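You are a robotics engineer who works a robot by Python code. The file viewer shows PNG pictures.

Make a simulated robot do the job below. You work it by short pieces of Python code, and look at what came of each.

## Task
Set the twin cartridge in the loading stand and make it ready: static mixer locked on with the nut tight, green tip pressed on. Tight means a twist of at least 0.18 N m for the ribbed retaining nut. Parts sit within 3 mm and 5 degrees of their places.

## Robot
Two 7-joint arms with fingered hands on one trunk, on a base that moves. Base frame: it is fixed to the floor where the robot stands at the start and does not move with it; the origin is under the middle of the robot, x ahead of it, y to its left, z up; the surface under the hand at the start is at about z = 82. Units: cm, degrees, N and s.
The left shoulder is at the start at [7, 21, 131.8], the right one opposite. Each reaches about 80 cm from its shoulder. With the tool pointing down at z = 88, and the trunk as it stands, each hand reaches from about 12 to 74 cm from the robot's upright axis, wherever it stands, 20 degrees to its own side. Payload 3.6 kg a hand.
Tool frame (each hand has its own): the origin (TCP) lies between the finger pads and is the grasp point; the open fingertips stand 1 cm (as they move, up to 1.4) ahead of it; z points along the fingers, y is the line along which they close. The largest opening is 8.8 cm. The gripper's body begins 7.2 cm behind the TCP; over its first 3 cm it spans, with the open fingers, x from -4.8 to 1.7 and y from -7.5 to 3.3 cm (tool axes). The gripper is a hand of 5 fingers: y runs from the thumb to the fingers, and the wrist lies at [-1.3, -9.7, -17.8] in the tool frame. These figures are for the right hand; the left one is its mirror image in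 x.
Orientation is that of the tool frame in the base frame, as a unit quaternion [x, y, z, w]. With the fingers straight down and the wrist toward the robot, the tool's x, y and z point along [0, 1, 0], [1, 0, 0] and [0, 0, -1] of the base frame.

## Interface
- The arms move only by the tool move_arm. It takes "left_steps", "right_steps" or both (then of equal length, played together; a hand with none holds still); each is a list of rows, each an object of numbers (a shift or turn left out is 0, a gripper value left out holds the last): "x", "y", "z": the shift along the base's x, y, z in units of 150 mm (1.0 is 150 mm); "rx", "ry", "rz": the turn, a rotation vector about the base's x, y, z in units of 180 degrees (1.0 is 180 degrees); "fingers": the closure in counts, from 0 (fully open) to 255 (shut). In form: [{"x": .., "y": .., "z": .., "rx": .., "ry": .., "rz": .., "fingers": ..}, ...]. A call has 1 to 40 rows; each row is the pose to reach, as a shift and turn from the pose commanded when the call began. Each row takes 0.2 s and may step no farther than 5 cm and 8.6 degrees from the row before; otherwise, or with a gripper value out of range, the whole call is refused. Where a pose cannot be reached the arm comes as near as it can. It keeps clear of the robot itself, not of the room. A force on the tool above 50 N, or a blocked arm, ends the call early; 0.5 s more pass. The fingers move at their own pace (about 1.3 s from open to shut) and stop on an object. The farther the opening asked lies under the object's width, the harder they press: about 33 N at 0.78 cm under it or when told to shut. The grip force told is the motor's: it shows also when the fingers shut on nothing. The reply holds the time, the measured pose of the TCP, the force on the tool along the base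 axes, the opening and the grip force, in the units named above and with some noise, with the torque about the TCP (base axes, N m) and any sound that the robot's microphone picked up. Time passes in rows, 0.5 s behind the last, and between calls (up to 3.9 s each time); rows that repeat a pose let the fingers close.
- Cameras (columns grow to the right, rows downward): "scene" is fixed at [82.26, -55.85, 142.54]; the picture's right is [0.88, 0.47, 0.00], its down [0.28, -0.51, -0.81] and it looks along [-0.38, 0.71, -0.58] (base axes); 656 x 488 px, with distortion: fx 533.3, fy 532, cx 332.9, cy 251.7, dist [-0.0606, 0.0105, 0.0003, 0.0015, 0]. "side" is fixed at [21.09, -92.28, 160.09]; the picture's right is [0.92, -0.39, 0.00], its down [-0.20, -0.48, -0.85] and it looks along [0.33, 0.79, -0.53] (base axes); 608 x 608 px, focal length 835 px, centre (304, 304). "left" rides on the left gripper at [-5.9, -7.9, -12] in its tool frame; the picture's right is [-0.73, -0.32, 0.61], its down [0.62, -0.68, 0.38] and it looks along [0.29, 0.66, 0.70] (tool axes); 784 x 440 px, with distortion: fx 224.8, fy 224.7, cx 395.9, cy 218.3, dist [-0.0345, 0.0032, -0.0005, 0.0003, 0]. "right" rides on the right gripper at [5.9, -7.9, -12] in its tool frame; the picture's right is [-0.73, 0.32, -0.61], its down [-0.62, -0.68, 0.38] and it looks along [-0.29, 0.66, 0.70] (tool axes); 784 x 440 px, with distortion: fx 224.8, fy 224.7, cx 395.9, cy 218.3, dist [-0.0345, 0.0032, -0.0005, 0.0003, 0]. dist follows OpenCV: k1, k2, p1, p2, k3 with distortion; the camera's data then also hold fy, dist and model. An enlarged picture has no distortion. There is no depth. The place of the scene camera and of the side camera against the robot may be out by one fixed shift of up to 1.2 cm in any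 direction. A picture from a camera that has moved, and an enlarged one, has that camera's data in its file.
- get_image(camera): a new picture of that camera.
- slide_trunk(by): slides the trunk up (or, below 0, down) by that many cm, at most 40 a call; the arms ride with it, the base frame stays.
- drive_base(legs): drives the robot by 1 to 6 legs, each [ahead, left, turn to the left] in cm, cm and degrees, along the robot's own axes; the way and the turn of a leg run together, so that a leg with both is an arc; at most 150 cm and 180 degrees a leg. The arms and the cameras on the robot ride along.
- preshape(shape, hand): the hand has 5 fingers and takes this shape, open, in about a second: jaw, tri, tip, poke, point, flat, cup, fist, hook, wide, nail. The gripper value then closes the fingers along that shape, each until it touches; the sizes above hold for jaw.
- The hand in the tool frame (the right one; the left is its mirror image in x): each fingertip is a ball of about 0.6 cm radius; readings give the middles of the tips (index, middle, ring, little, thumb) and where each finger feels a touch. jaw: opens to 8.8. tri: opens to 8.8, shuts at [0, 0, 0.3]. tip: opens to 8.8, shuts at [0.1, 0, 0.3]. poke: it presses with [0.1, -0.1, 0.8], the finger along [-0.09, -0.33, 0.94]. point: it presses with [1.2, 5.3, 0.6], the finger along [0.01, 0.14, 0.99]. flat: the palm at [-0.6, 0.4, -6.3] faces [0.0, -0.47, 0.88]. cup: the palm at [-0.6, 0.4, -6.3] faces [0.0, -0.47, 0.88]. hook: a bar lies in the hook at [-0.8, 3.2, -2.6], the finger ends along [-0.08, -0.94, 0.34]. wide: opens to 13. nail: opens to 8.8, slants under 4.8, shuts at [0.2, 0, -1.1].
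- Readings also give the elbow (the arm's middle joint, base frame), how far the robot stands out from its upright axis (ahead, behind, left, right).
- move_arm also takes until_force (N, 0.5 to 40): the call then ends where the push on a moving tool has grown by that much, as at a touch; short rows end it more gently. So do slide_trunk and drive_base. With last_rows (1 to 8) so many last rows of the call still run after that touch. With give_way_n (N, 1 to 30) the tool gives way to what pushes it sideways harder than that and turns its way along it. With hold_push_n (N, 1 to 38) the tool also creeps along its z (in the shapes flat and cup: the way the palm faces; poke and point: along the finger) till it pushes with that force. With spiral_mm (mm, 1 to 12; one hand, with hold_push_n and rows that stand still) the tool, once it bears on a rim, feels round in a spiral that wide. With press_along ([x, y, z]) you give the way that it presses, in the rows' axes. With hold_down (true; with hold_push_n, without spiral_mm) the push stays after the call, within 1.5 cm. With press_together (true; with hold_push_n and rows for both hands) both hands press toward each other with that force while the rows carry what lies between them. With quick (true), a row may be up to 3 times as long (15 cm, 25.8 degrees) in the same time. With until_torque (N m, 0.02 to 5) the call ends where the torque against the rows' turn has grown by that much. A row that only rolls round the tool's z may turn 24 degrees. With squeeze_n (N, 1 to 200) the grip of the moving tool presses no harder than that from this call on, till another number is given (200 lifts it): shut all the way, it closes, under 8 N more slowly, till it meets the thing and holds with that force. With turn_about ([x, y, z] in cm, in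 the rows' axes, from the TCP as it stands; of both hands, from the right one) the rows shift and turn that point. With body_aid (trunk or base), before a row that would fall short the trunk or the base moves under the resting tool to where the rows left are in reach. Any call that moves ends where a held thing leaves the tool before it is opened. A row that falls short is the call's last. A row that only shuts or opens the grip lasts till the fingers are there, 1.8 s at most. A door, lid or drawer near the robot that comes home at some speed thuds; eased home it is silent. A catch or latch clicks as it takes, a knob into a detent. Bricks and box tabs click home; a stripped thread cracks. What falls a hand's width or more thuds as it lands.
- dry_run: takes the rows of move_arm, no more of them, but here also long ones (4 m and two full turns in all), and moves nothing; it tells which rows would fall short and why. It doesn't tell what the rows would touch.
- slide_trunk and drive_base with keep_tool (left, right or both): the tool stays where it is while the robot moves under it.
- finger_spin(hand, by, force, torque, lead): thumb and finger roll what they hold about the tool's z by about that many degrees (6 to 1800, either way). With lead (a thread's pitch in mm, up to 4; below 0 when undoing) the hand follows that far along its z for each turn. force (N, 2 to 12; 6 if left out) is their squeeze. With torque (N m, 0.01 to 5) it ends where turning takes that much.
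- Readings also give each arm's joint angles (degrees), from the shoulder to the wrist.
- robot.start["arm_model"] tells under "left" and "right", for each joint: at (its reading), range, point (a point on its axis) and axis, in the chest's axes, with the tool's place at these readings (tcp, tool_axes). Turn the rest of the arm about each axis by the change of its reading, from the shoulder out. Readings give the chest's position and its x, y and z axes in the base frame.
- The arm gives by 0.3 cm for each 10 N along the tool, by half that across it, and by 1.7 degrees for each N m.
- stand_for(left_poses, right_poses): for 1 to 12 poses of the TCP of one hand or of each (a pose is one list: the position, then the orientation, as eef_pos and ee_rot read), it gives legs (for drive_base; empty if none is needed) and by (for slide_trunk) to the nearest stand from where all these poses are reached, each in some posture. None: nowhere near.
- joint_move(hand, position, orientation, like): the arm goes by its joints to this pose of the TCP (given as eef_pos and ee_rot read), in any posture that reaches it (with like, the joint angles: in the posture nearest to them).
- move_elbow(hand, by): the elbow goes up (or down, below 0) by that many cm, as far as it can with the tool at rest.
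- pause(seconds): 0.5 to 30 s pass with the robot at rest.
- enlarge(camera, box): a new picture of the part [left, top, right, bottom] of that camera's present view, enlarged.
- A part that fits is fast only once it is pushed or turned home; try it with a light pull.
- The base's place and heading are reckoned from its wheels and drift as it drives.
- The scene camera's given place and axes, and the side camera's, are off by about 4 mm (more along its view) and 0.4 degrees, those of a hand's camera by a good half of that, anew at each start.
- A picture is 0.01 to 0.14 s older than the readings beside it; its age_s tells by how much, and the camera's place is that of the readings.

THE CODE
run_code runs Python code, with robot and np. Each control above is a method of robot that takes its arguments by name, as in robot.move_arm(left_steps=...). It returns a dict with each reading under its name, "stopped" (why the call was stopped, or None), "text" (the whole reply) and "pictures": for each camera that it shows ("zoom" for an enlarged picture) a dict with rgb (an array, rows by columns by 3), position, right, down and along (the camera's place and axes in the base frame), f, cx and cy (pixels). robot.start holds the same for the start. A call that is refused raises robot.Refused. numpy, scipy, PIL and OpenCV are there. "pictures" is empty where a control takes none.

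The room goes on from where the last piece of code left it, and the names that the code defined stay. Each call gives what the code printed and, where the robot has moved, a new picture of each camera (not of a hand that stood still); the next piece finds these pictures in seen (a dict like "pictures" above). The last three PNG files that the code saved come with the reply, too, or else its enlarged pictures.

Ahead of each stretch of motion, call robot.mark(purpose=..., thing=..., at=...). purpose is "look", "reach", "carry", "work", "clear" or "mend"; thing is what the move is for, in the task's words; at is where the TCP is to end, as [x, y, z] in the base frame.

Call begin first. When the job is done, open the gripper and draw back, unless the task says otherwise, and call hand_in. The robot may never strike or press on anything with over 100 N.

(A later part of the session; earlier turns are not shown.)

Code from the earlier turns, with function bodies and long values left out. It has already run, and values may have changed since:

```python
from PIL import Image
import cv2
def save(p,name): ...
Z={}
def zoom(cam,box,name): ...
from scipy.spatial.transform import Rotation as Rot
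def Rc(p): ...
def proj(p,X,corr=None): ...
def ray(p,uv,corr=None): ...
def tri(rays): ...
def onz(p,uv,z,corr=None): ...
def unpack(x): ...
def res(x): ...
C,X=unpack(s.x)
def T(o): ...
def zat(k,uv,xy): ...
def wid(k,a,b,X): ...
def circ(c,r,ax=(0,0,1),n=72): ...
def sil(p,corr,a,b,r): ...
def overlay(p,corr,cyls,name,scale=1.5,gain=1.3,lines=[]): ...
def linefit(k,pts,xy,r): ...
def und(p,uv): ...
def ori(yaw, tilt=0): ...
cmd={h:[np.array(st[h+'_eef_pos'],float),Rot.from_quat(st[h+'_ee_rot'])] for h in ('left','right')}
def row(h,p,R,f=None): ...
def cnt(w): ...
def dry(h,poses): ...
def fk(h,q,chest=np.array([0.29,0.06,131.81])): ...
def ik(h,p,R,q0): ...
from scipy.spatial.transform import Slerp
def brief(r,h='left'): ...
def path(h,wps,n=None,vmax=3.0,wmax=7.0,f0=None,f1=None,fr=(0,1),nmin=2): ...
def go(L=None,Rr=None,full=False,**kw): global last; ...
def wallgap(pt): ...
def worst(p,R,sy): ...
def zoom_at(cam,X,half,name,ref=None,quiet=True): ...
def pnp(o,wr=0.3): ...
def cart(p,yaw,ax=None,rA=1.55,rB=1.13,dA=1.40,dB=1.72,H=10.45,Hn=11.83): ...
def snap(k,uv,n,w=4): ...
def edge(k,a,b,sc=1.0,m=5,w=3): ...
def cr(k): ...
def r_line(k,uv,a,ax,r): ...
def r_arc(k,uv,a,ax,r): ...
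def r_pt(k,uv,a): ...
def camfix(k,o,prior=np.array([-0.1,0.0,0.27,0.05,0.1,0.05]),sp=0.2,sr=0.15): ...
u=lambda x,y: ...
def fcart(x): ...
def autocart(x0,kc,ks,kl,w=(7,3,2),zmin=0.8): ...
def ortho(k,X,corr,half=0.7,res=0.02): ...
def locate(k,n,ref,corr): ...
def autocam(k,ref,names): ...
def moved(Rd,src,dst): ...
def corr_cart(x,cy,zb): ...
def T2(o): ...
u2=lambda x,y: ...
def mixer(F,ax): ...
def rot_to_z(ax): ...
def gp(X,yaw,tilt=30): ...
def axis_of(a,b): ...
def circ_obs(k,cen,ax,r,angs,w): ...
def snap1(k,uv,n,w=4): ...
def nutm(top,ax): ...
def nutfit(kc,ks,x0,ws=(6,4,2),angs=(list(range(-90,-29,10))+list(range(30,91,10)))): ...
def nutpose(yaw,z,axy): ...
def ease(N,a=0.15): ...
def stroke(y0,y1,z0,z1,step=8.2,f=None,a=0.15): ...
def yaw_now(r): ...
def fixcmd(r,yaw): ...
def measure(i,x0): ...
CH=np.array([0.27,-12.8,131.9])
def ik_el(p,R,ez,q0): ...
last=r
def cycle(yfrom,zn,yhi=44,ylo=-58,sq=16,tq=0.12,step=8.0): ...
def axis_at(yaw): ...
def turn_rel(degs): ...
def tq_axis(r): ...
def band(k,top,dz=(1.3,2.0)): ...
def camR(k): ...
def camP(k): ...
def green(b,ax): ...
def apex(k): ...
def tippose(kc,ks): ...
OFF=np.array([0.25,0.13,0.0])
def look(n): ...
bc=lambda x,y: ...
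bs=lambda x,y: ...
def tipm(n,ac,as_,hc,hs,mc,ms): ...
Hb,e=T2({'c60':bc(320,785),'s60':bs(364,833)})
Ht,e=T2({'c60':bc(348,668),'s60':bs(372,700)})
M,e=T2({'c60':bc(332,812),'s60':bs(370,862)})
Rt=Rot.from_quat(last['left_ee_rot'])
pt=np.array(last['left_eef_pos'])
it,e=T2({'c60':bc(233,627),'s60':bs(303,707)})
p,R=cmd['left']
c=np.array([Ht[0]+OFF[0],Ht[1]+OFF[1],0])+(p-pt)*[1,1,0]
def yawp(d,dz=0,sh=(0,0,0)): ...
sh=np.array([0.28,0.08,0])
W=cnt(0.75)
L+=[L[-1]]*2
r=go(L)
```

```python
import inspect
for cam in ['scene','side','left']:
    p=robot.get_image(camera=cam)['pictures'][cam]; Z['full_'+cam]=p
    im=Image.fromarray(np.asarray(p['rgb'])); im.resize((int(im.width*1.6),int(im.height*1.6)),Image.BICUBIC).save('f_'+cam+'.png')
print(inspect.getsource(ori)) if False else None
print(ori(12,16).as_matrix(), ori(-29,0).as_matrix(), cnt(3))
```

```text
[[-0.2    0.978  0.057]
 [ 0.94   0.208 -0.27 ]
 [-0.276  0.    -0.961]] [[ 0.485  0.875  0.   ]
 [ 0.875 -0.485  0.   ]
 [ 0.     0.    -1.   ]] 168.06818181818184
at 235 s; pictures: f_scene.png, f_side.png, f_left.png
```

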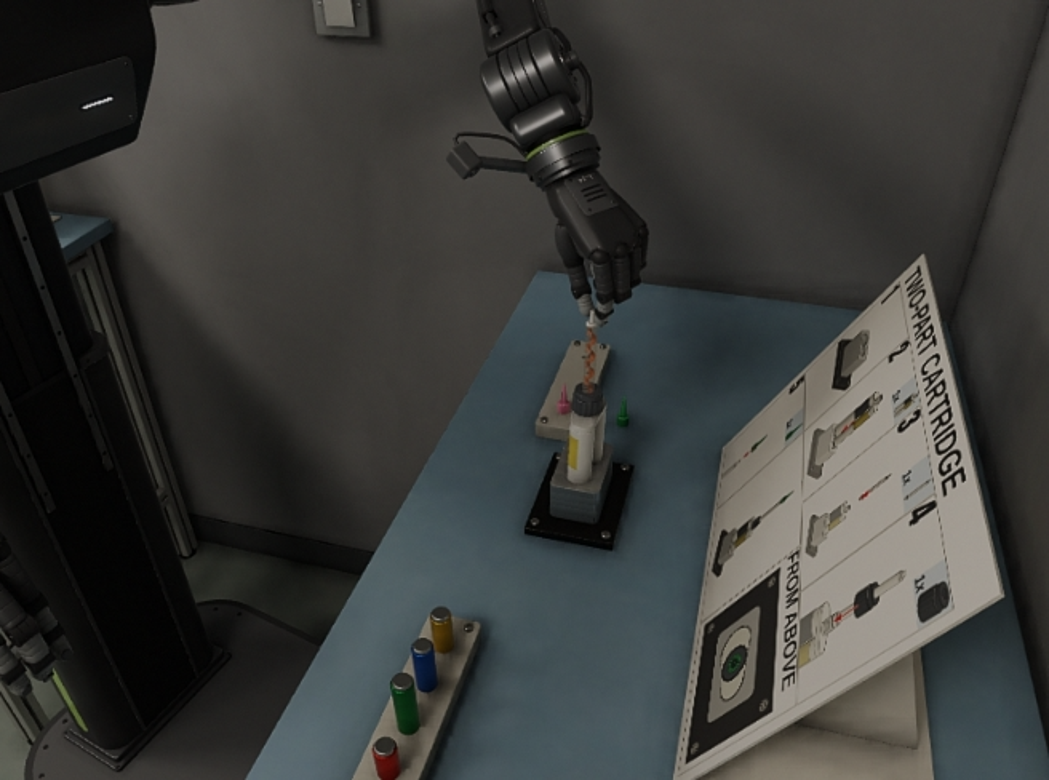

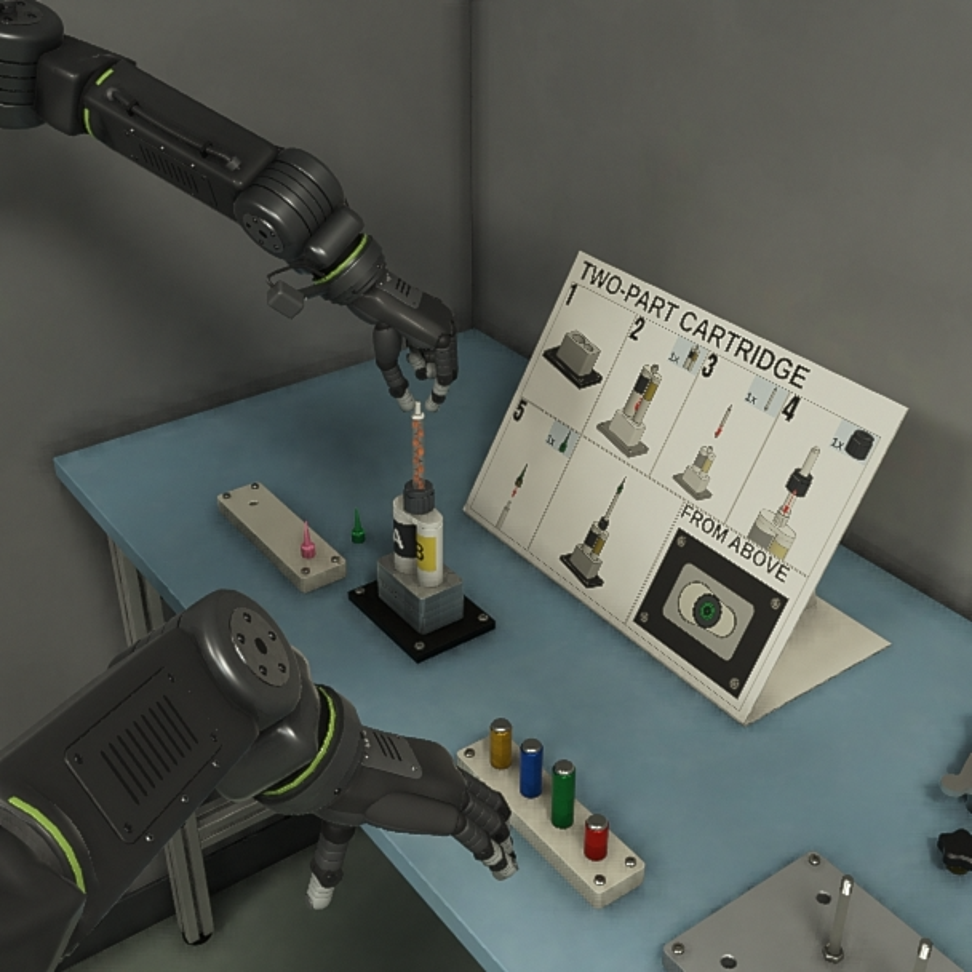

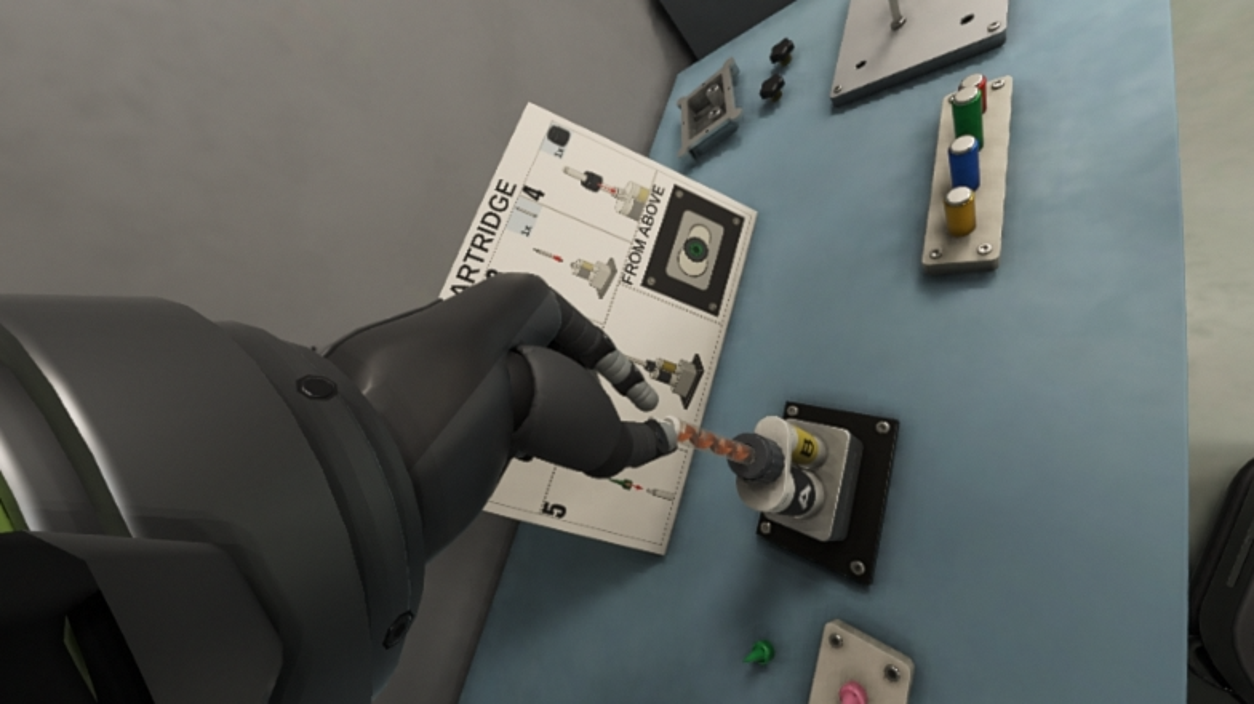

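```python
G0=np.array([54.07,18.78,82.3])
for cam,h,n in (('scene',41,'c63'),('side',51,'s63'),('left',37,'l63')):
    z=zoom_at(cam,G0+[0,0,2],h,n)
    uv=proj(z,G0+[0,0,1.8],cr(n)); print(n,uv,z['rgb'].shape)
    im=np.asarray(z['rgb']).astype(float); im=np.clip(255*(im/255)**0.65*1.1,0,255).astype(np.uint8)
    u,v=np.round(uv).astype(int)
    Image.fromarray(im).crop((u-110,v-110,u+110,v+110)).resize((880,880),Image.BICUBIC).save('b'+n+'.png')
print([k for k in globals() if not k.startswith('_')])
```

```text
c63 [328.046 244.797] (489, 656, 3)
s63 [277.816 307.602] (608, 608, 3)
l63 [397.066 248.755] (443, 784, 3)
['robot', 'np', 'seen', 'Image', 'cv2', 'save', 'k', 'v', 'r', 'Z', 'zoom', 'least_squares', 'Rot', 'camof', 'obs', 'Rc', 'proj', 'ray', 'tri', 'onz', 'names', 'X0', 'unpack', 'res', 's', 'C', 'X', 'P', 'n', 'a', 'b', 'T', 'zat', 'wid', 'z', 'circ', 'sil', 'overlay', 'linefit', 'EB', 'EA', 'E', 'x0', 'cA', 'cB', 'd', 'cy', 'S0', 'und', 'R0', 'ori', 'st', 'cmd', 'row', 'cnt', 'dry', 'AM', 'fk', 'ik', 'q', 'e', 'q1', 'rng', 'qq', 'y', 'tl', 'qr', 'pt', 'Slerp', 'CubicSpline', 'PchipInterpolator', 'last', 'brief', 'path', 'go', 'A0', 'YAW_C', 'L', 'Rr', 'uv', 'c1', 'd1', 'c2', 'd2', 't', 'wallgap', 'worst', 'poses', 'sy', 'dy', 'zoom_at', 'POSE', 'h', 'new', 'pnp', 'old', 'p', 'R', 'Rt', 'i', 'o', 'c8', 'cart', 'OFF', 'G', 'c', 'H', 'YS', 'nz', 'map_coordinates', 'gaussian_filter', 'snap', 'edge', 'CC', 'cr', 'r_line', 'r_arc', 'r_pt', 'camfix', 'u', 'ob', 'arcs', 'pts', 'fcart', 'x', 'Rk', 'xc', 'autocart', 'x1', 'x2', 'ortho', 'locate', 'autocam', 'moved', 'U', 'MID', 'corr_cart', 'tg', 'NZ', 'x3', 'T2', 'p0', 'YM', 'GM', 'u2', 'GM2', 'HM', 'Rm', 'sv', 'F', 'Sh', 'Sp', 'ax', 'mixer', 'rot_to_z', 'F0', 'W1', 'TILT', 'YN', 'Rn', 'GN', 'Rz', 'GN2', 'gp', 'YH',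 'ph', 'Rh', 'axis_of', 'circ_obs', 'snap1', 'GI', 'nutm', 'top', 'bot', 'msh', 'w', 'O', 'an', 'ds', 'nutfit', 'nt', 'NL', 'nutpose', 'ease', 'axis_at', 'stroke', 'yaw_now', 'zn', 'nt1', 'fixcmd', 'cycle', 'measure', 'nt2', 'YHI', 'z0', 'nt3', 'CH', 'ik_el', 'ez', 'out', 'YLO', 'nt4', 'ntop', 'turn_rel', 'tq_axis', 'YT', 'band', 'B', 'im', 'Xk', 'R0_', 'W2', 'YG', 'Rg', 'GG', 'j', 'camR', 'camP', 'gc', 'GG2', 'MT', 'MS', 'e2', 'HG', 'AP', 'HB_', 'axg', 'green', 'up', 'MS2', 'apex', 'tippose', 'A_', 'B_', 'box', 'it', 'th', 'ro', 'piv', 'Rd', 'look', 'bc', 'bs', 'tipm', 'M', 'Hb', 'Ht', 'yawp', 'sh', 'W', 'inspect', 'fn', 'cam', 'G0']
at 235 s; pictures: bs63.png, l63.png, bl63.png
```

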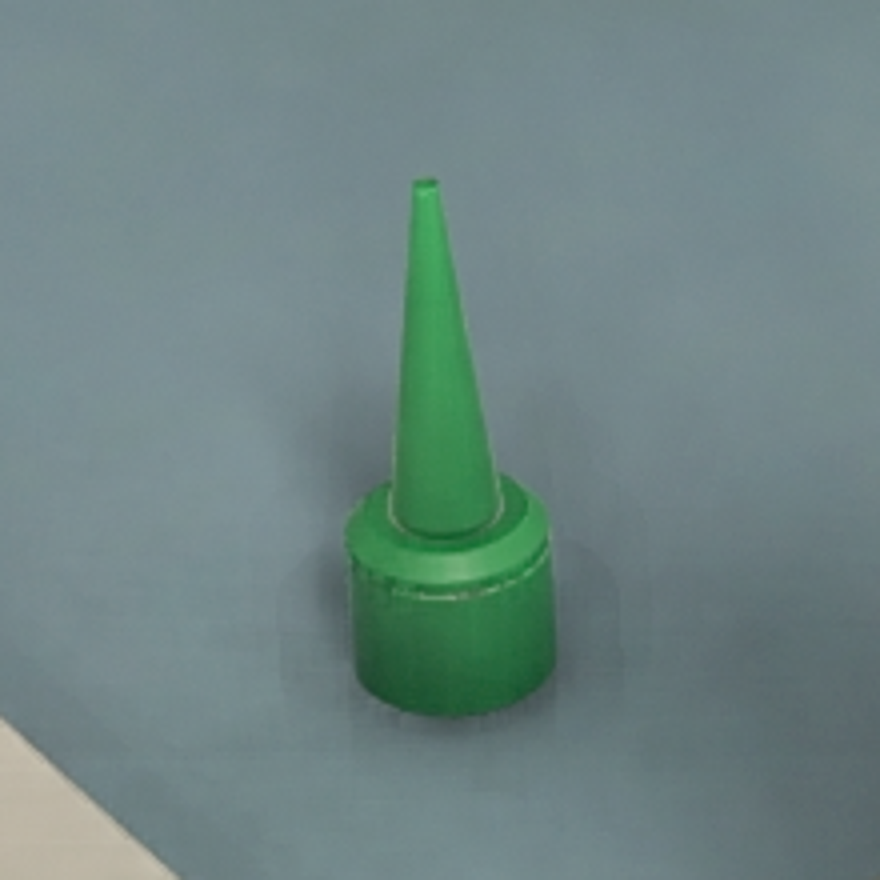

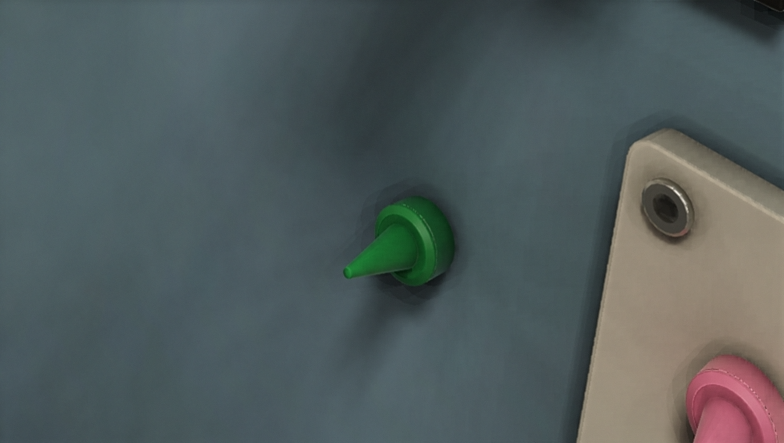

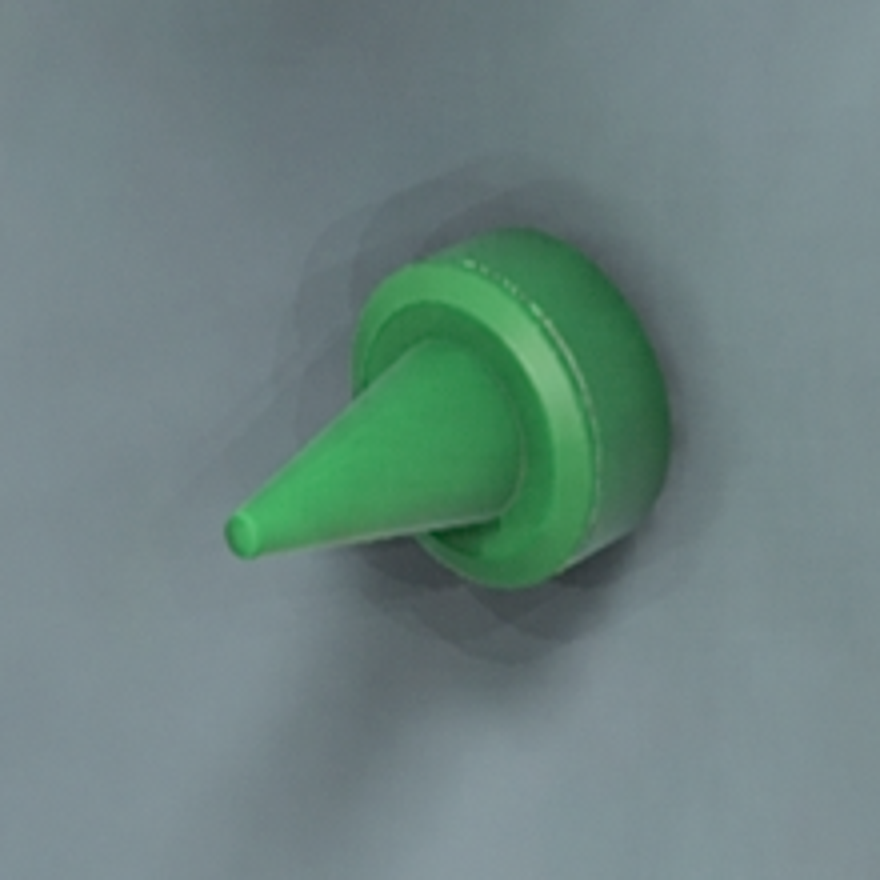

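```python
Rg=ori(-8,16); OFFG=np.array([0.32,0.22,-0.03])
GP=np.array([54.07,18.78,82.28+0.68]); TG=GP-Rg.apply([0,0,0.3])+OFFG; print(TG)
p0,R0c=cmd['left']
Rmid=Slerp([0,1],Rot.concatenate([R0c,Rg]))
wps=[(p0+[0,0.1,2.8],Rmid(0.05)),(np.array([55.7,10.5,107.5]),Rmid(0.45)),(np.array([TG[0]+0.1,TG[1]-0.8,97]),Rmid(0.95)),(TG+[0,0,7],Rg),(TG+[0,0,2.0],Rg)]
L=path('left',wps,vmax=2.4,f1=cnt(2.7))
for p,R,f in L: print(np.round(p,2),round(f))
print(dry('left',L+[(TG,Rg,cnt(2.7))]))
```

```text
[54.402 19.082 83.218]
[ 56.5    4.32 105.67] 177
[ 56.5    4.34 106.99] 177
[ 56.5    4.43 108.03] 177
[ 56.3    6.06 107.93] 177
[ 55.9    9.05 107.69] 177
[ 55.6   11.22 107.29] 177
[ 55.32  13.02 106.15] 177
[ 55.06  14.73 104.33] 177
[ 54.82  16.23 102.09] 177
[54.63 17.42 99.69] 177
[54.51 18.2  97.38] 177
[54.46 18.62 95.17] 177
[54.42 18.94 92.8 ] 177
[54.4  19.08 90.4 ] 177
[54.4  19.08 88.17] 177
[54.4  19.08 86.53] 177
[54.4  19.08 85.55] 177
[54.4  19.08 85.22] 177
every row is in reach
left fingertips at the last pose, as now bent (base frame): [[55.3, 18.9, 82.8], [54.3, 21.0, 86.7], [54.2, 22.6, 87.0], [54.3, 23.7, 87.2], [53.2, 19.3, 82.8]]
at 235 s; pictures: scene, side
```

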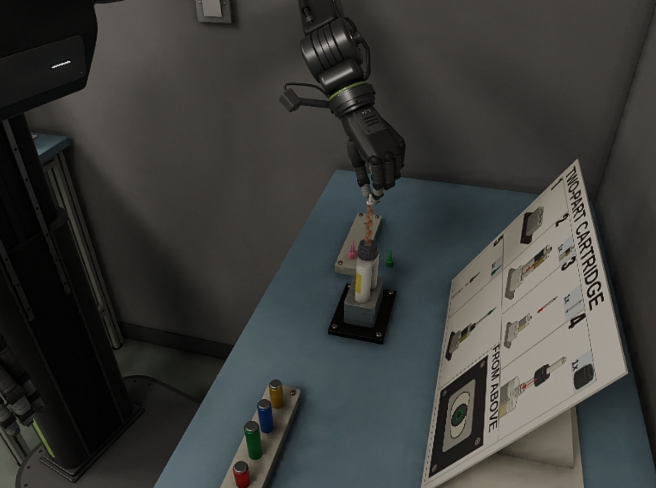

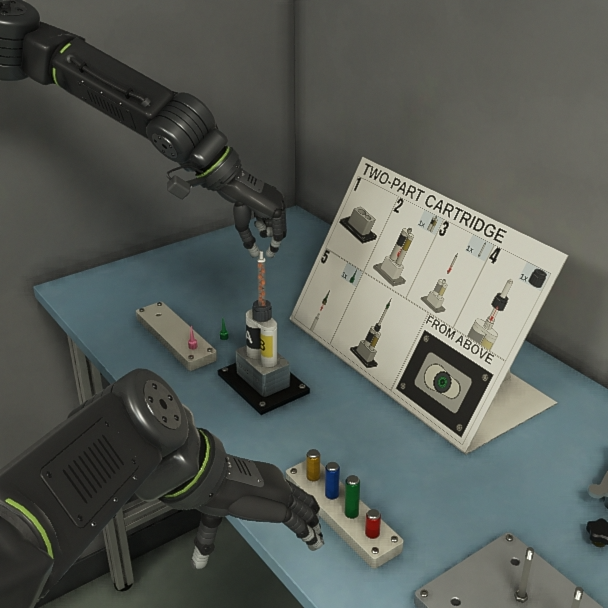

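```python
q0=np.array(last['left_joint angles'])
for yw in (-20,-8,0,12):
    R=ori(yw,16); print(yw,'worst',[worst(TG+[0,0,dz],R,8.2) for dz in (0,7,14)])
    for ez in (110,116,122):
        q,e=ik_el(TG,R,ez,q0); el=fk('left',q,CH)[2][3]; print('   ',ez,np.round(q),round(e,2),np.round(el,1),round(wallgap(el),1))
```

```text
-20 worst [(np.float64(14.2), np.float64(55.2)), (np.float64(10.7), np.float64(51.5)), (np.float64(8.5), np.float64(48.5))]
    110 [ 25.  37. -26.  57.  79. -48. -34.] 0.0 [ 20.   25.5 110. ] 17.5
    116 [ 43.  48. -72.  57. 115. -29. -38.] 0.0 [ 22.9  29.2 116. ] 14.5
    122 [  69.   45. -126.   57.    8.   20.  101.] 0.0 [ 28.1  28.3 122. ] 16.5
-8 worst [(np.float64(12.9), np.float64(53.3)), (np.float64(9.8), np.float64(49.5)), (np.float64(7.8), np.float64(46.3))]
    110 [ 21.  40. -30.  66.  70. -39. -12.] 0.0 [ 18.2  26.7 110. ] 15.8
    116 [ 39.  51. -71.  66.  93. -21.  -7.] 0.0 [ 21.5  30.2 116. ] 13.2
    122 [  67.   49. -120.   66.   -2.    6.  116.] 0.0 [ 26.7  29.7 122. ] 14.8
0 worst [(np.float64(12.4), np.float64(52.2)), (np.float64(9.4), np.float64(48.3)), (np.float64(7.5), np.float64(45.1))]
    110 [ 19.  41. -31.  70.  60. -35.   6.] 0.0 [ 17.3  27.2 110. ] 15.2
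    116 [ 38.  52. -70.  70.  69. -19.  23.] 0.0 [ 20.8  30.6 116. ] 12.6
    122 [  66.   50. -119.   70.   24.   -3.   94.] 0.0 [ 26.1  30.2 122. ] 14.2
12 worst [(np.float64(12.1), np.float64(50.8)), (np.float64(9.3), np.float64(46.7)), (np.float64(7.4), np.float64(43.4))]
    110 [ 18.  42. -34.  75.  40. -34.  36.] 0.0 [ 16.5  27.6 110. ] 14.6
    116 [ 37.  53. -72.  75.  37. -23.  65.] 0.0 [ 20.5  30.9 116. ] 12.3
    122 [  66.   51. -118.   75.    9.  -15.  118.] 0.0 [ 25.9  30.4 122. ] 13.9
at 235 s; pictures: none, as the robot has not moved
```

```python
Rg=ori(10,16); TG=GP-Rg.apply([0,0,0.3])+OFFG
p0,R0c=cmd['left']; Rmid=Slerp([0,1],Rot.concatenate([R0c,Rg]))
wps=[(p0+[0,0.1,2.8],Rmid(0.03)),(np.array([55.7,10.5,107.6]),Rmid(0.42)),(np.array([TG[0]+0.1,TG[1]-0.8,97]),Rmid(0.95)),(TG+[0,0,7],Rg),(TG+[0,0,2.0],Rg)]
L=[(p0,R0c,cnt(2.7))]+path('left',wps,vmax=2.2,f1=cnt(2.7))
print(dry('left',L))
robot.mark(purpose='mend',thing='green tip',at=[float(v) for v in TG])
r=go(L,full=True)
for cam,h,n in (('scene',41,'c64'),('side',51,'s64'),('left',45,'l64')):
    z=zoom_at(cam,G0+[0,0,2],h,n)
```

```text
every row is in reach
left fingertips at the last pose, as now bent (base frame): [[55.3, 19.2, 84.8], [53.7, 20.9, 88.7], [53.2, 22.4, 89.0], [52.9, 23.4, 89.2], [53.2, 18.9, 84.8]]
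time_s: 239.7
left_eef_pos: [54.18, 19.28, 84.96]
left_ee_rot: [0.638, 0.757, -0.09, 0.108]
left_wrist_force: [-0.2, 0.1, -0.1]
left_torque: [0.02, 0.0, -0.03]
left_gripper_width: 2.54
left_finger_force: 0.1
left_shape: tip
left_fingertips: [[-0.04, 1.87, 0.34], [0.76, -0.26, -4.03], [2.09, -0.62, -4.74], [3.11, -0.69, -5.16], [-0.02, -1.98, 0.27]]
left_joint angles: [57.3, 56.0, -100.4, 79.0, 29.6, -16.8, 85.8]
left_elbow: [22.98, 32.06, 121.33]
right_eef_pos: [37.83, -41.93, 101.83]
right_ee_rot: [0.708, 0.707, 0.0, 0.0]
right_wrist_force: [-0.4, 0.5, -0.8]
right_torque: [0.01, 0.0, -0.01]
right_gripper_width: 8.77
right_finger_force: 0.0
right_shape: jaw
right_fingertips: [[0.49, 5.0, 0.15], [-1.01, 4.95, 0.35], [-2.27, 4.96, 0.01], [-3.62, 4.82, -1.63], [-0.08, -5.06, 0.05]]
right_joint angles: [89.6, 88.2, -120.6, 140.2, -152.9, 54.8, -105.3]
right_elbow: [10.99, -64.32, 130.45]
left joints allow a turn about the tool's z of: [70.0, -120.0]
trunk travel left (down, up): [-85.3, 8.7]
robot x, y, heading: [-0.2, -12.69, 0.4]
stands out: [58.4, 26.7, 51.4, 58.2]
chest position: [0.37, -12.75, 131.94]
chest axes: [[1.0, 0.0045, -0.002], [-0.0045, 1.0, 0.0], [0.002, 0.0, 1.0]]
stops so far: 1
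at 240 s; pictures: scene, left, side, c64.png, s64.png, l64.png
```

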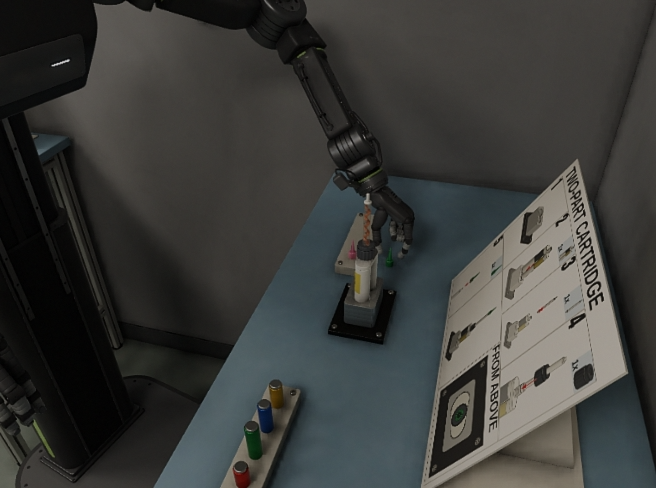

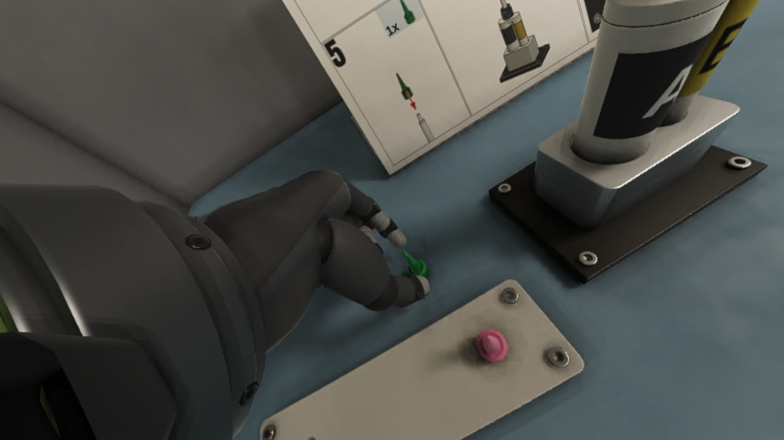

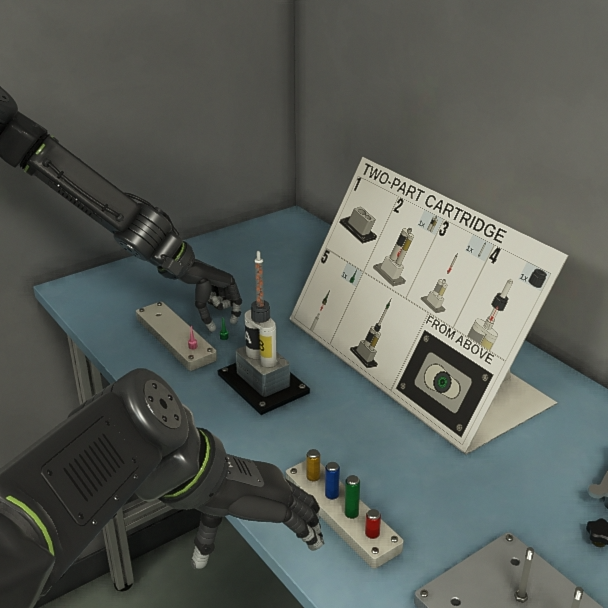

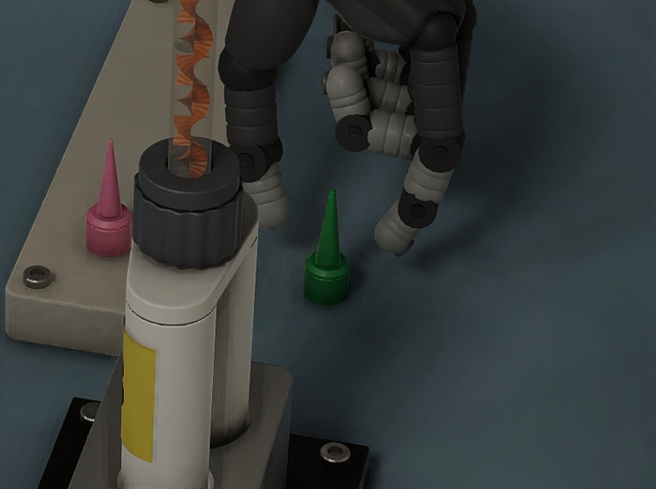

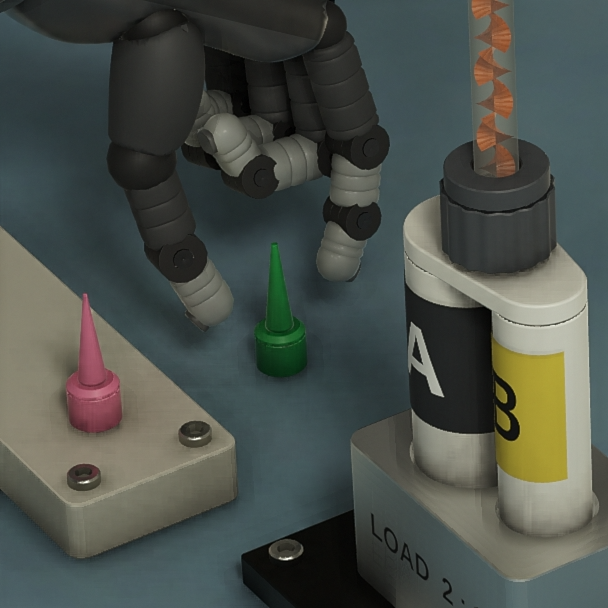

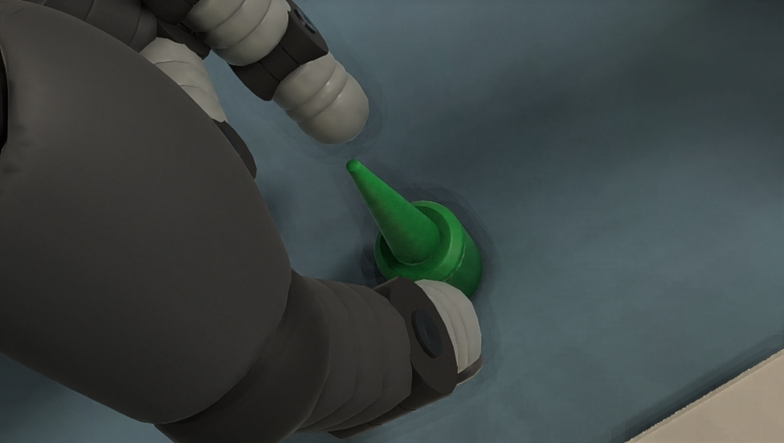

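```python
AP,e=T2({'c64':(333,188.5),'s64':(274.5,243.5)}); print('apex',AP,e)
I,e=T2({'c64':(393,237),'s64':(338,260)}); print('index',I,e)
Th,e=T2({'c64':(268,209),'s64':(209,303)}); print('thumb',Th,e)
D,e=T2({'c64':(351,133),'s64':(260,178)}); print('dip',D,e)
Rt=Rot.from_quat(last['left_ee_rot']); pt=np.array(last['left_eef_pos'])
ft=np.array(last['left_fingertips']); print('read idx',pt+Rt.apply(ft[0]),'thumb',pt+Rt.apply(ft[4]),'cmd',cmd['left'][0], np.degrees((Rt*cmd['left'][1].inv()).as_rotvec()))
# the tip in the hand camera's own frame (no correction): apex ray cut with its known height over the fingertips
z=Z['l64']
for corr in (np.zeros(6),C['l']):
    print([np.round(proj(z,pt+Rt.apply(ft[i]),corr),0) for i in (0,4)])
    o,d=ray(z,(353,165),corr)
    for zz in (86.0,86.17,86.3): print('  apex',zz,o+d*(zz-o[2])/d[2])
    o,d=ray(z,(418,241),corr)
    for zz in (83.3,83.45,83.6): print('  hubtop',zz,o+d*(zz-o[2])/d[2])
im=np.clip(np.asarray(z['rgb']).astype(float)*1.5,0,255).astype(np.uint8); im=cv2.resize(im,None,fx=1.5,fy=1.5,interpolation=cv2.INTER_CUBIC)
for i in (0,4):
    X=pt+Rt.apply(ft[i]); uv=proj(z,X,np.zeros(6)); rr=0.6*z['f']/np.linalg.norm(X-z['position'])
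    cv2.circle(im,tuple(int(v) for v in uv*1.5),int(rr*1.5),(255,0,0),1)
Image.fromarray(im).save('o64.png')
```

```text
apex [54.085 18.809 86.216] [array([0. , 0.8]), array([-0.3, -0.8])]
index [56.027 19.214 84.863] [array([ 0.4, -1.7]), array([0.6, 1.8])]
thumb [52.062 18.595 84.894] [array([0. , 0.5]), array([-0.2, -0.5])]
dip [54.117 19.924 87.658] [array([ 0.2, -0.1]), array([0. , 0.1])]
read idx [56.046 19.466 84.647] thumb [52.245 18.851 84.703] cmd [54.376 19.081 85.218] [-0.147 -0.116 -0.236]
[array([317., 114.]), array([408., 335.])]
  apex 86.0 [54.139 18.727 86.   ]
  apex 86.17 [54.035 18.682 86.17 ]
  apex 86.3 [53.956 18.648 86.3  ]
  hubtop 83.3 [54.149 18.711 83.3  ]
  hubtop 83.45 [54.074 18.678 83.45 ]
  hubtop 83.6 [53.999 18.646 83.6  ]
[array([328., 112.]), array([420., 329.])]
  apex 86.0 [54.165 18.904 86.   ]
  apex 86.17 [54.061 18.859 86.17 ]
  apex 86.3 [53.982 18.825 86.3  ]
  hubtop 83.3 [54.146 18.877 83.3  ]
  hubtop 83.45 [54.071 18.845 83.45 ]
  hubtop 83.6 [53.996 18.813 83.6  ]
at 240 s; pictures: o64.png
```

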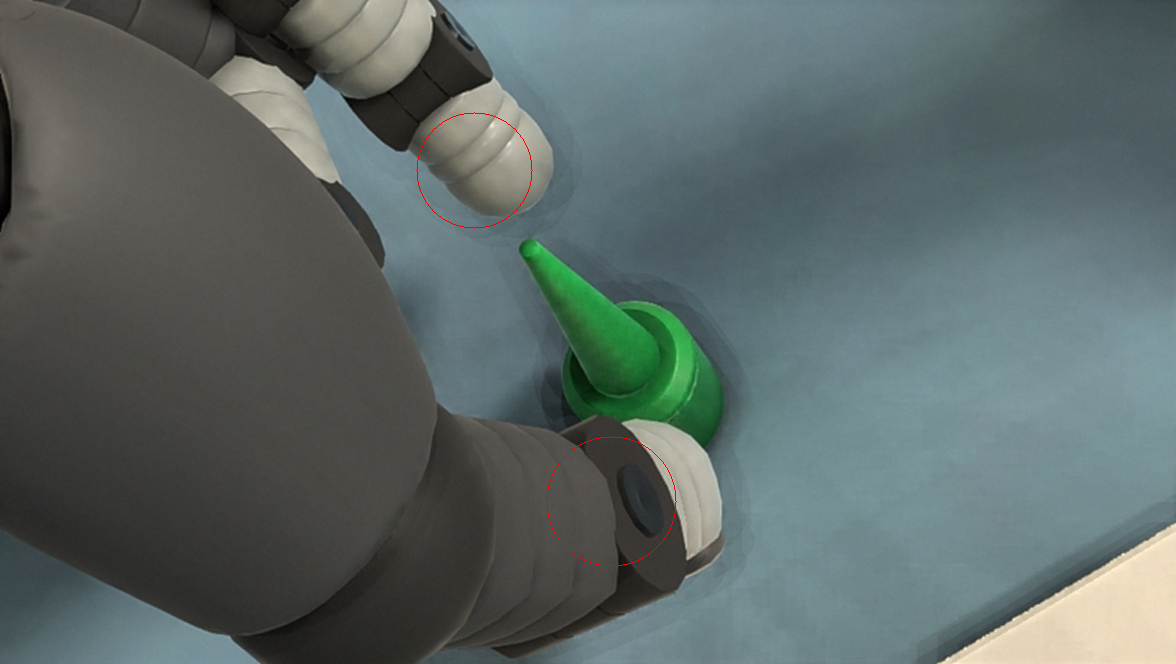

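```python
g=robot.get_image(camera='left'); print(g['text'][:600])
pc=g['pictures']['left']
camT=np.array([-5.9,-7.9,-12.]); RcT=np.array([[-0.73,-0.32,0.61],[0.62,-0.68,0.38],[0.29,0.66,0.70]]).T
print(pc['position'],Z['l64']['position'], pt+Rt.apply(camT), cmd['left'][0]+cmd['left'][1].apply(camT))
# rays of the hand camera to the index ball and to the cone, met with the fixed cameras' rays
camfix_ok=True
z=Z['l64']
for nm,uvl,o in (('index',(333,107),{'c64':(393,237),'s64':(338,260)}),('apex',(353,165),{'c64':(333,188.5),'s64':(274.5,243.5)})):
    oo=dict(o); oo['l64']=uvl; print(nm,T2(oo))
print(C['l'])
```

```text
taken
[46.74 15.54 98.12] [46.74 15.54 98.12] [46.769 15.644 98.116] [47.006 15.382 98.38 ]
index (array([56.018, 19.314, 84.793]), [array([ 1.2, -1.6]), array([-0.7,  2.2]), array([ 0.6, -1.4])])
apex (array([54.075, 18.855, 86.18 ]), [array([0.2, 0.9]), array([-1.1, -0.5]), array([-0.2, -1.4])])
[-0.127  0.106  0.25   0.038  0.01  -0.025]
at 240 s; pictures: none, as the robot has not moved
```

```python
TG2=cmd['left'][0]+[0.0,-0.10,-1.82]
robot.mark(purpose='mend',thing='green tip',at=[float(v) for v in TG2])
r=go(path('left',[(TG2,Rg)],n=5),until_force=2.5)
print(r['left_touch'],r['left_fingertips'])
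for cam,h,n in (('scene',41,'c65'),('side',51,'s65'),('left',45,'l65')):
    z=zoom_at(cam,G0+[0,0,2],h,n)
```

```text
t 241.4 stop None | pos [54.28, 18.99, 83.24] F [0.4, -0.1, 0.9] T [0.05, 0.0, -0.02] w 2.54 gf 0.1
Traceback (most recent call last):
  File "code92", line 4, in <module>
    print(r['left_touch'],r['left_fingertips'])
          ~^^^^^^^^^^^^^^
KeyError: 'left_touch'
at 241 s; pictures: scene, left, side
```

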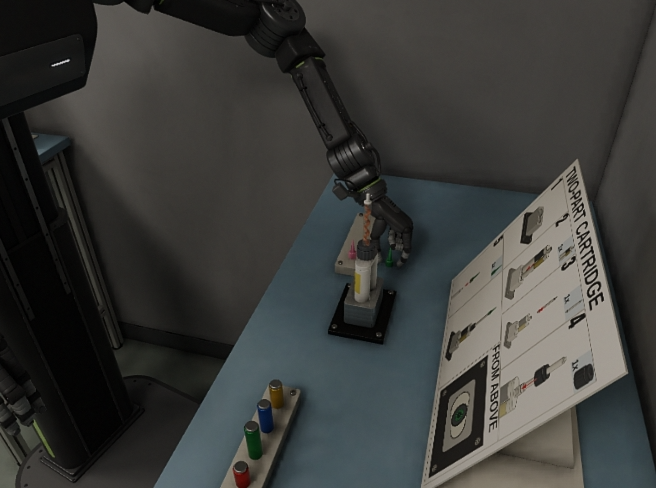

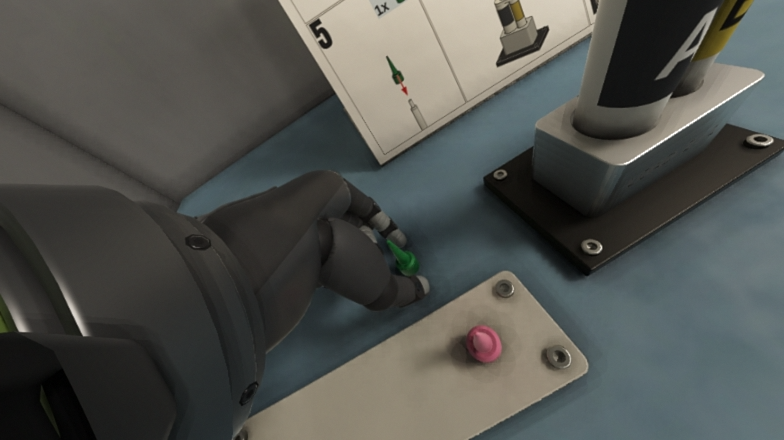

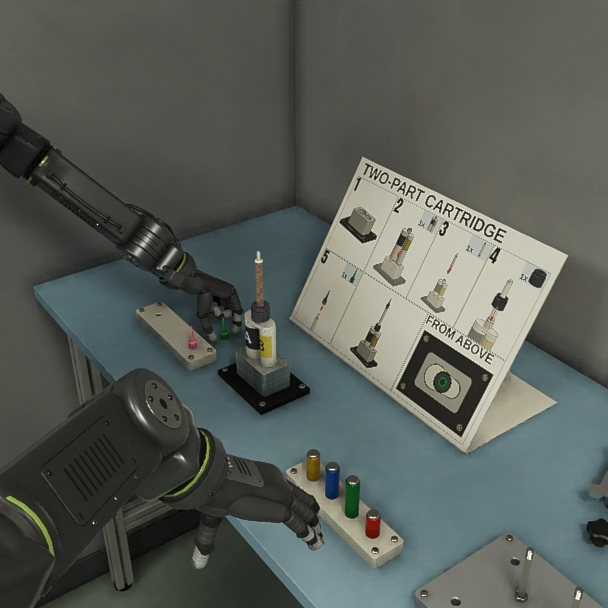

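```python
for cam,h,n in (('scene',41,'c65'),('side',51,'s65'),('left',45,'l65')):
    z=zoom_at(cam,G0+[0,0,2],h,n)
for n in ('c65','s65'):
    z=Z[n]; u,v=np.round(proj(z,G0+[0,0,1.8],cr(n))).astype(int); print(n,u-110,v-110)
    im=np.asarray(z['rgb']).astype(float); im=np.clip(255*(im/255)**0.65*1.1,0,255).astype(np.uint8)
    Image.fromarray(im).crop((u-110,v-110,u+110,v+110)).resize((880,880),Image.BICUBIC).save('b'+n+'.png')
save(Z['l65'],'l65.png')
```

```text
c65 218 135
s65 168 198
at 241 s; pictures: bc65.png, bs65.png, l65.png
```

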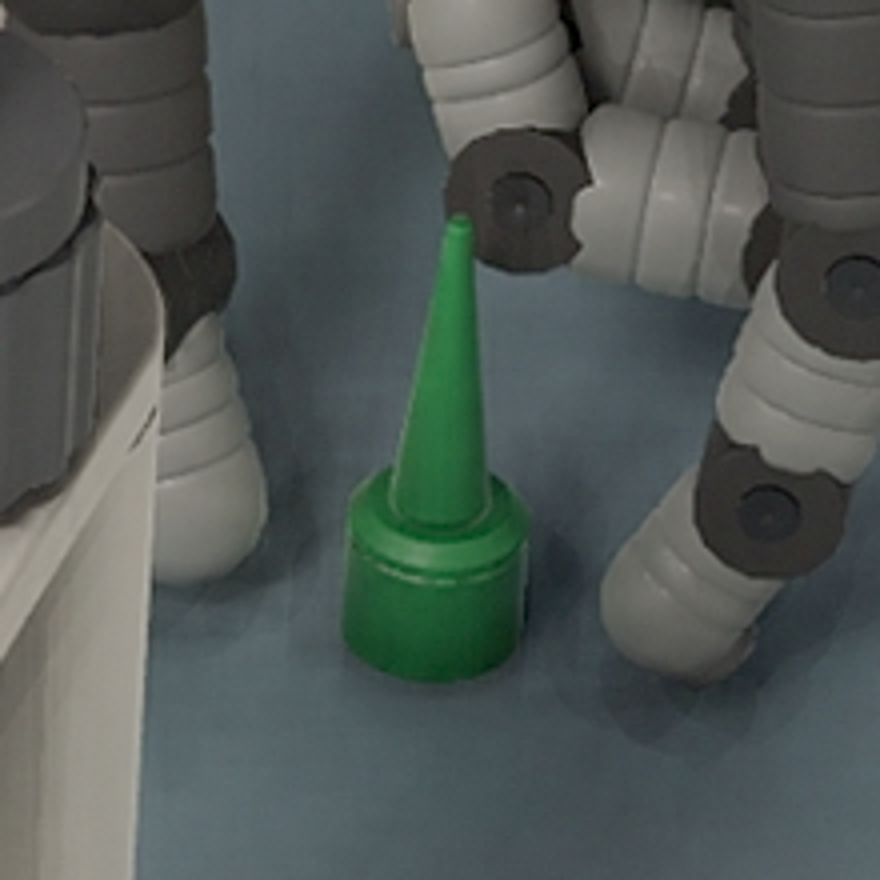

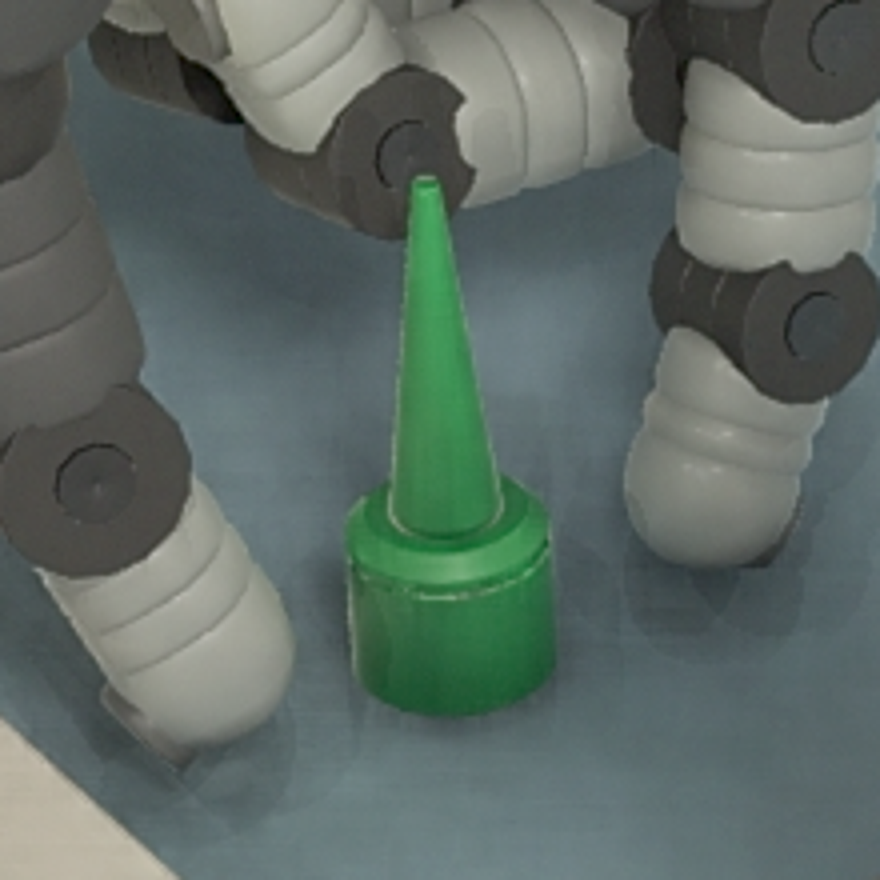

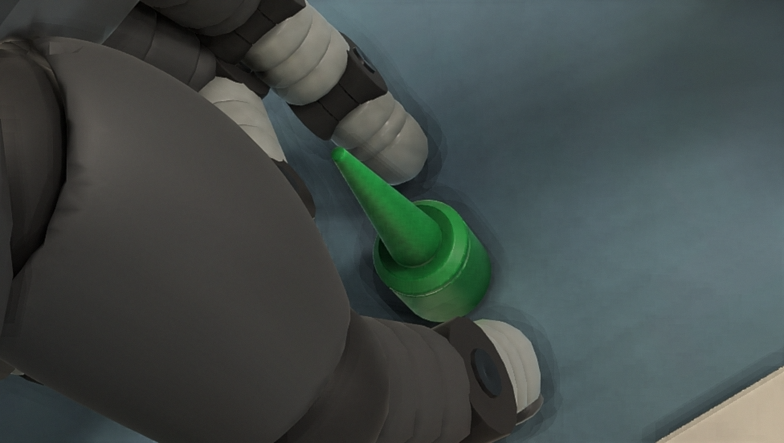

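```python
cc=lambda x,y:(218+(x+.5)/4-.5,135+(y+.5)/4-.5); ss=lambda x,y:(168+(x+.5)/4-.5,198+(y+.5)/4-.5)
res_={}
for nm,a,b,c in (('index',(680,600),(712,482),(392,148)),('thumb',(187,503),(208,656),(500,362)),('apex',(460,216),(425,180),(340,154)),('hubtop',(440,505),(446,508),(413,240)),('hubbot',(433,628),(455,662),None)):
    o={'c65':cc(*a),'s65':ss(*b)}; X2,e2=T2(o)
    if c: o['l65']=c
    X3,e3=T2(o); res_[nm]=(X2,X3); print(nm,X2,X3,e3)
for i in (0,1):
    m=(res_['index'][i]+res_['thumb'][i])/2; h=(res_['hubtop'][i]+res_['apex'][i])/2
    d=res_['index'][i]-res_['thumb'][i]; d/=np.linalg.norm(d)
    print('mid',m,'along',(m-h)[:2]@d[:2],'across',(m-h)[:2]@np.array([-d[1],d[0]]),'height',m[2]-(res_['apex'][i][2]-3.88))
```

```text
index [56.071 18.973 83.121] [56.076 19.068 83.07 ] [array([ 1.3, -0.2]), array([-0.9, -0.3]), array([2.3, 0.5])]
thumb [52.167 18.295 83.118] [52.212 18.258 83.172] [array([0.9, 0.3]), array([ 1.6, -2. ]), array([3.9, 6.3])]
apex [54.074 18.811 86.227] [54.083 18.863 86.21 ] [array([ 1. , -0.1]), array([-0.3, -0.8]), array([3. , 1.6])]
hubtop [54.093 18.807 83.488] [54.133 18.905 83.47 ] [array([ 2.6, -1.5]), array([ 0.6, -0.9]), array([6.9, 5.3])]
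hubbot [54.094 18.846 82.21 ] [54.094 18.846 82.21 ] [array([0.1, 0.4]), array([-0.1, -0.4])]
mid [54.119 18.634 83.12 ] along 0.005697948626722998 across -0.17834265113925724 height 0.7728841173225334
mid [54.144 18.663 83.121] along -0.009912712336827348 across -0.22384401834696285 height 0.790708156385378
at 241 s; pictures: none, as the robot has not moved
```

```python
TG3=cmd['left'][0]+[-0.03,0.17,-0.04]
robot.mark(purpose='mend',thing='green tip',at=[float(v) for v in TG3])
L=[(TG3,Rg,cnt(2.7))]+[(TG3,Rg,cnt(w)) for w in (2.3,1.9,1.5,0.85,0.85,0.85)]
r=go(L,squeeze_n=14,full=True)
def crops(n,X,half=(41,51,45),up=1.8):
    out={}
    for cam,h,k in (('scene',half[0],f'c{n}'),('side',half[1],f's{n}'),('left',half[2],f'l{n}')):
        z=zoom_at(cam,np.array(X)+[0,0,2],h,k)
    for k in (f'c{n}',f's{n}'):
        z=Z[k]; u,v=np.round(proj(z,np.array(X)+[0,0,up],cr(k))).astype(int); out[k]=(u-110,v-110)
        im=np.asarray(z['rgb']).astype(float); im=np.clip(255*(im/255)**0.65*1.1,0,255).astype(np.uint8)
        Image.fromarray(im).crop((u-110,v-110,u+110,v+110)).resize((880,880),Image.BICUBIC).save('b'+k+'.png')
    save(Z[f'l{n}'],f'l{n}.png'); ORG.update(out); return out
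ORG={}
def px(k,x,y): return (ORG[k][0]+(x+.5)/4-.5,ORG[k][1]+(y+.5)/4-.5)
print(crops(66,G0))
```

```text
time_s: 243.3
left_eef_pos: [54.23, 19.27, 83.11]
left_ee_rot: [0.637, 0.757, -0.09, 0.109]
left_wrist_force: [-0.1, 0.2, -0.3]
left_mean force: [0.01, -0.06, 0.22]
left_torque: [0.01, 0.0, -0.01]
left_gripper_width: 1.5
left_finger_force: 14.2
left_shape: tip
left_fingertips: [[-0.12, 1.18, 0.23], [0.7, -0.3, -4.69], [2.1, -0.54, -5.29], [2.98, -0.63, -5.8], [0.01, -0.94, 0.13]]
left_touch: [[-0.08, 0.85, 0.21], -, -, -, [-0.05, -0.46, 0.07]]
left_joint angles: [54.1, 53.9, -98.4, 75.4, 27.6, -15.3, 86.6]
left_elbow: [23.43, 31.53, 119.49]
right_eef_pos: [37.84, -41.93, 101.83]
right_ee_rot: [0.708, 0.707, 0.0, 0.0]
right_wrist_force: [-0.9, 0.3, -0.3]
right_mean force: [0.03, 0.13, 0.06]
right_torque: [-0.03, -0.02, 0.01]
right_gripper_width: 8.77
right_finger_force: 0.0
right_shape: jaw
right_fingertips: [[0.49, 5.0, 0.15], [-1.01, 4.95, 0.35], [-2.27, 4.96, 0.01], [-3.62, 4.82, -1.63], [-0.08, -5.06, 0.05]]
right_joint angles: [89.6, 88.2, -120.6, 140.2, -152.9, 54.8, -105.3]
right_elbow: [10.99, -64.32, 130.45]
left joints allow a turn about the tool's z of: [70.0, -120.0]
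trunk travel left (down, up): [-85.3, 8.7]
robot x, y, heading: [-0.2, -12.69, 0.4]
stands out: [57.9, 26.7, 50.6, 58.2]
chest position: [0.37, -12.75, 131.94]
chest axes: [[1.0, 0.0045, -0.002], [-0.0045, 1.0, 0.0001], [0.002, -0.0001, 1.0]]
stops so far: 1
{'c66': (np.int64(218), np.int64(135)), 's66': (np.int64(168), np.int64(198))}
at 243 s; pictures: scene, left, side, bc66.png, bs66.png, l66.png
```

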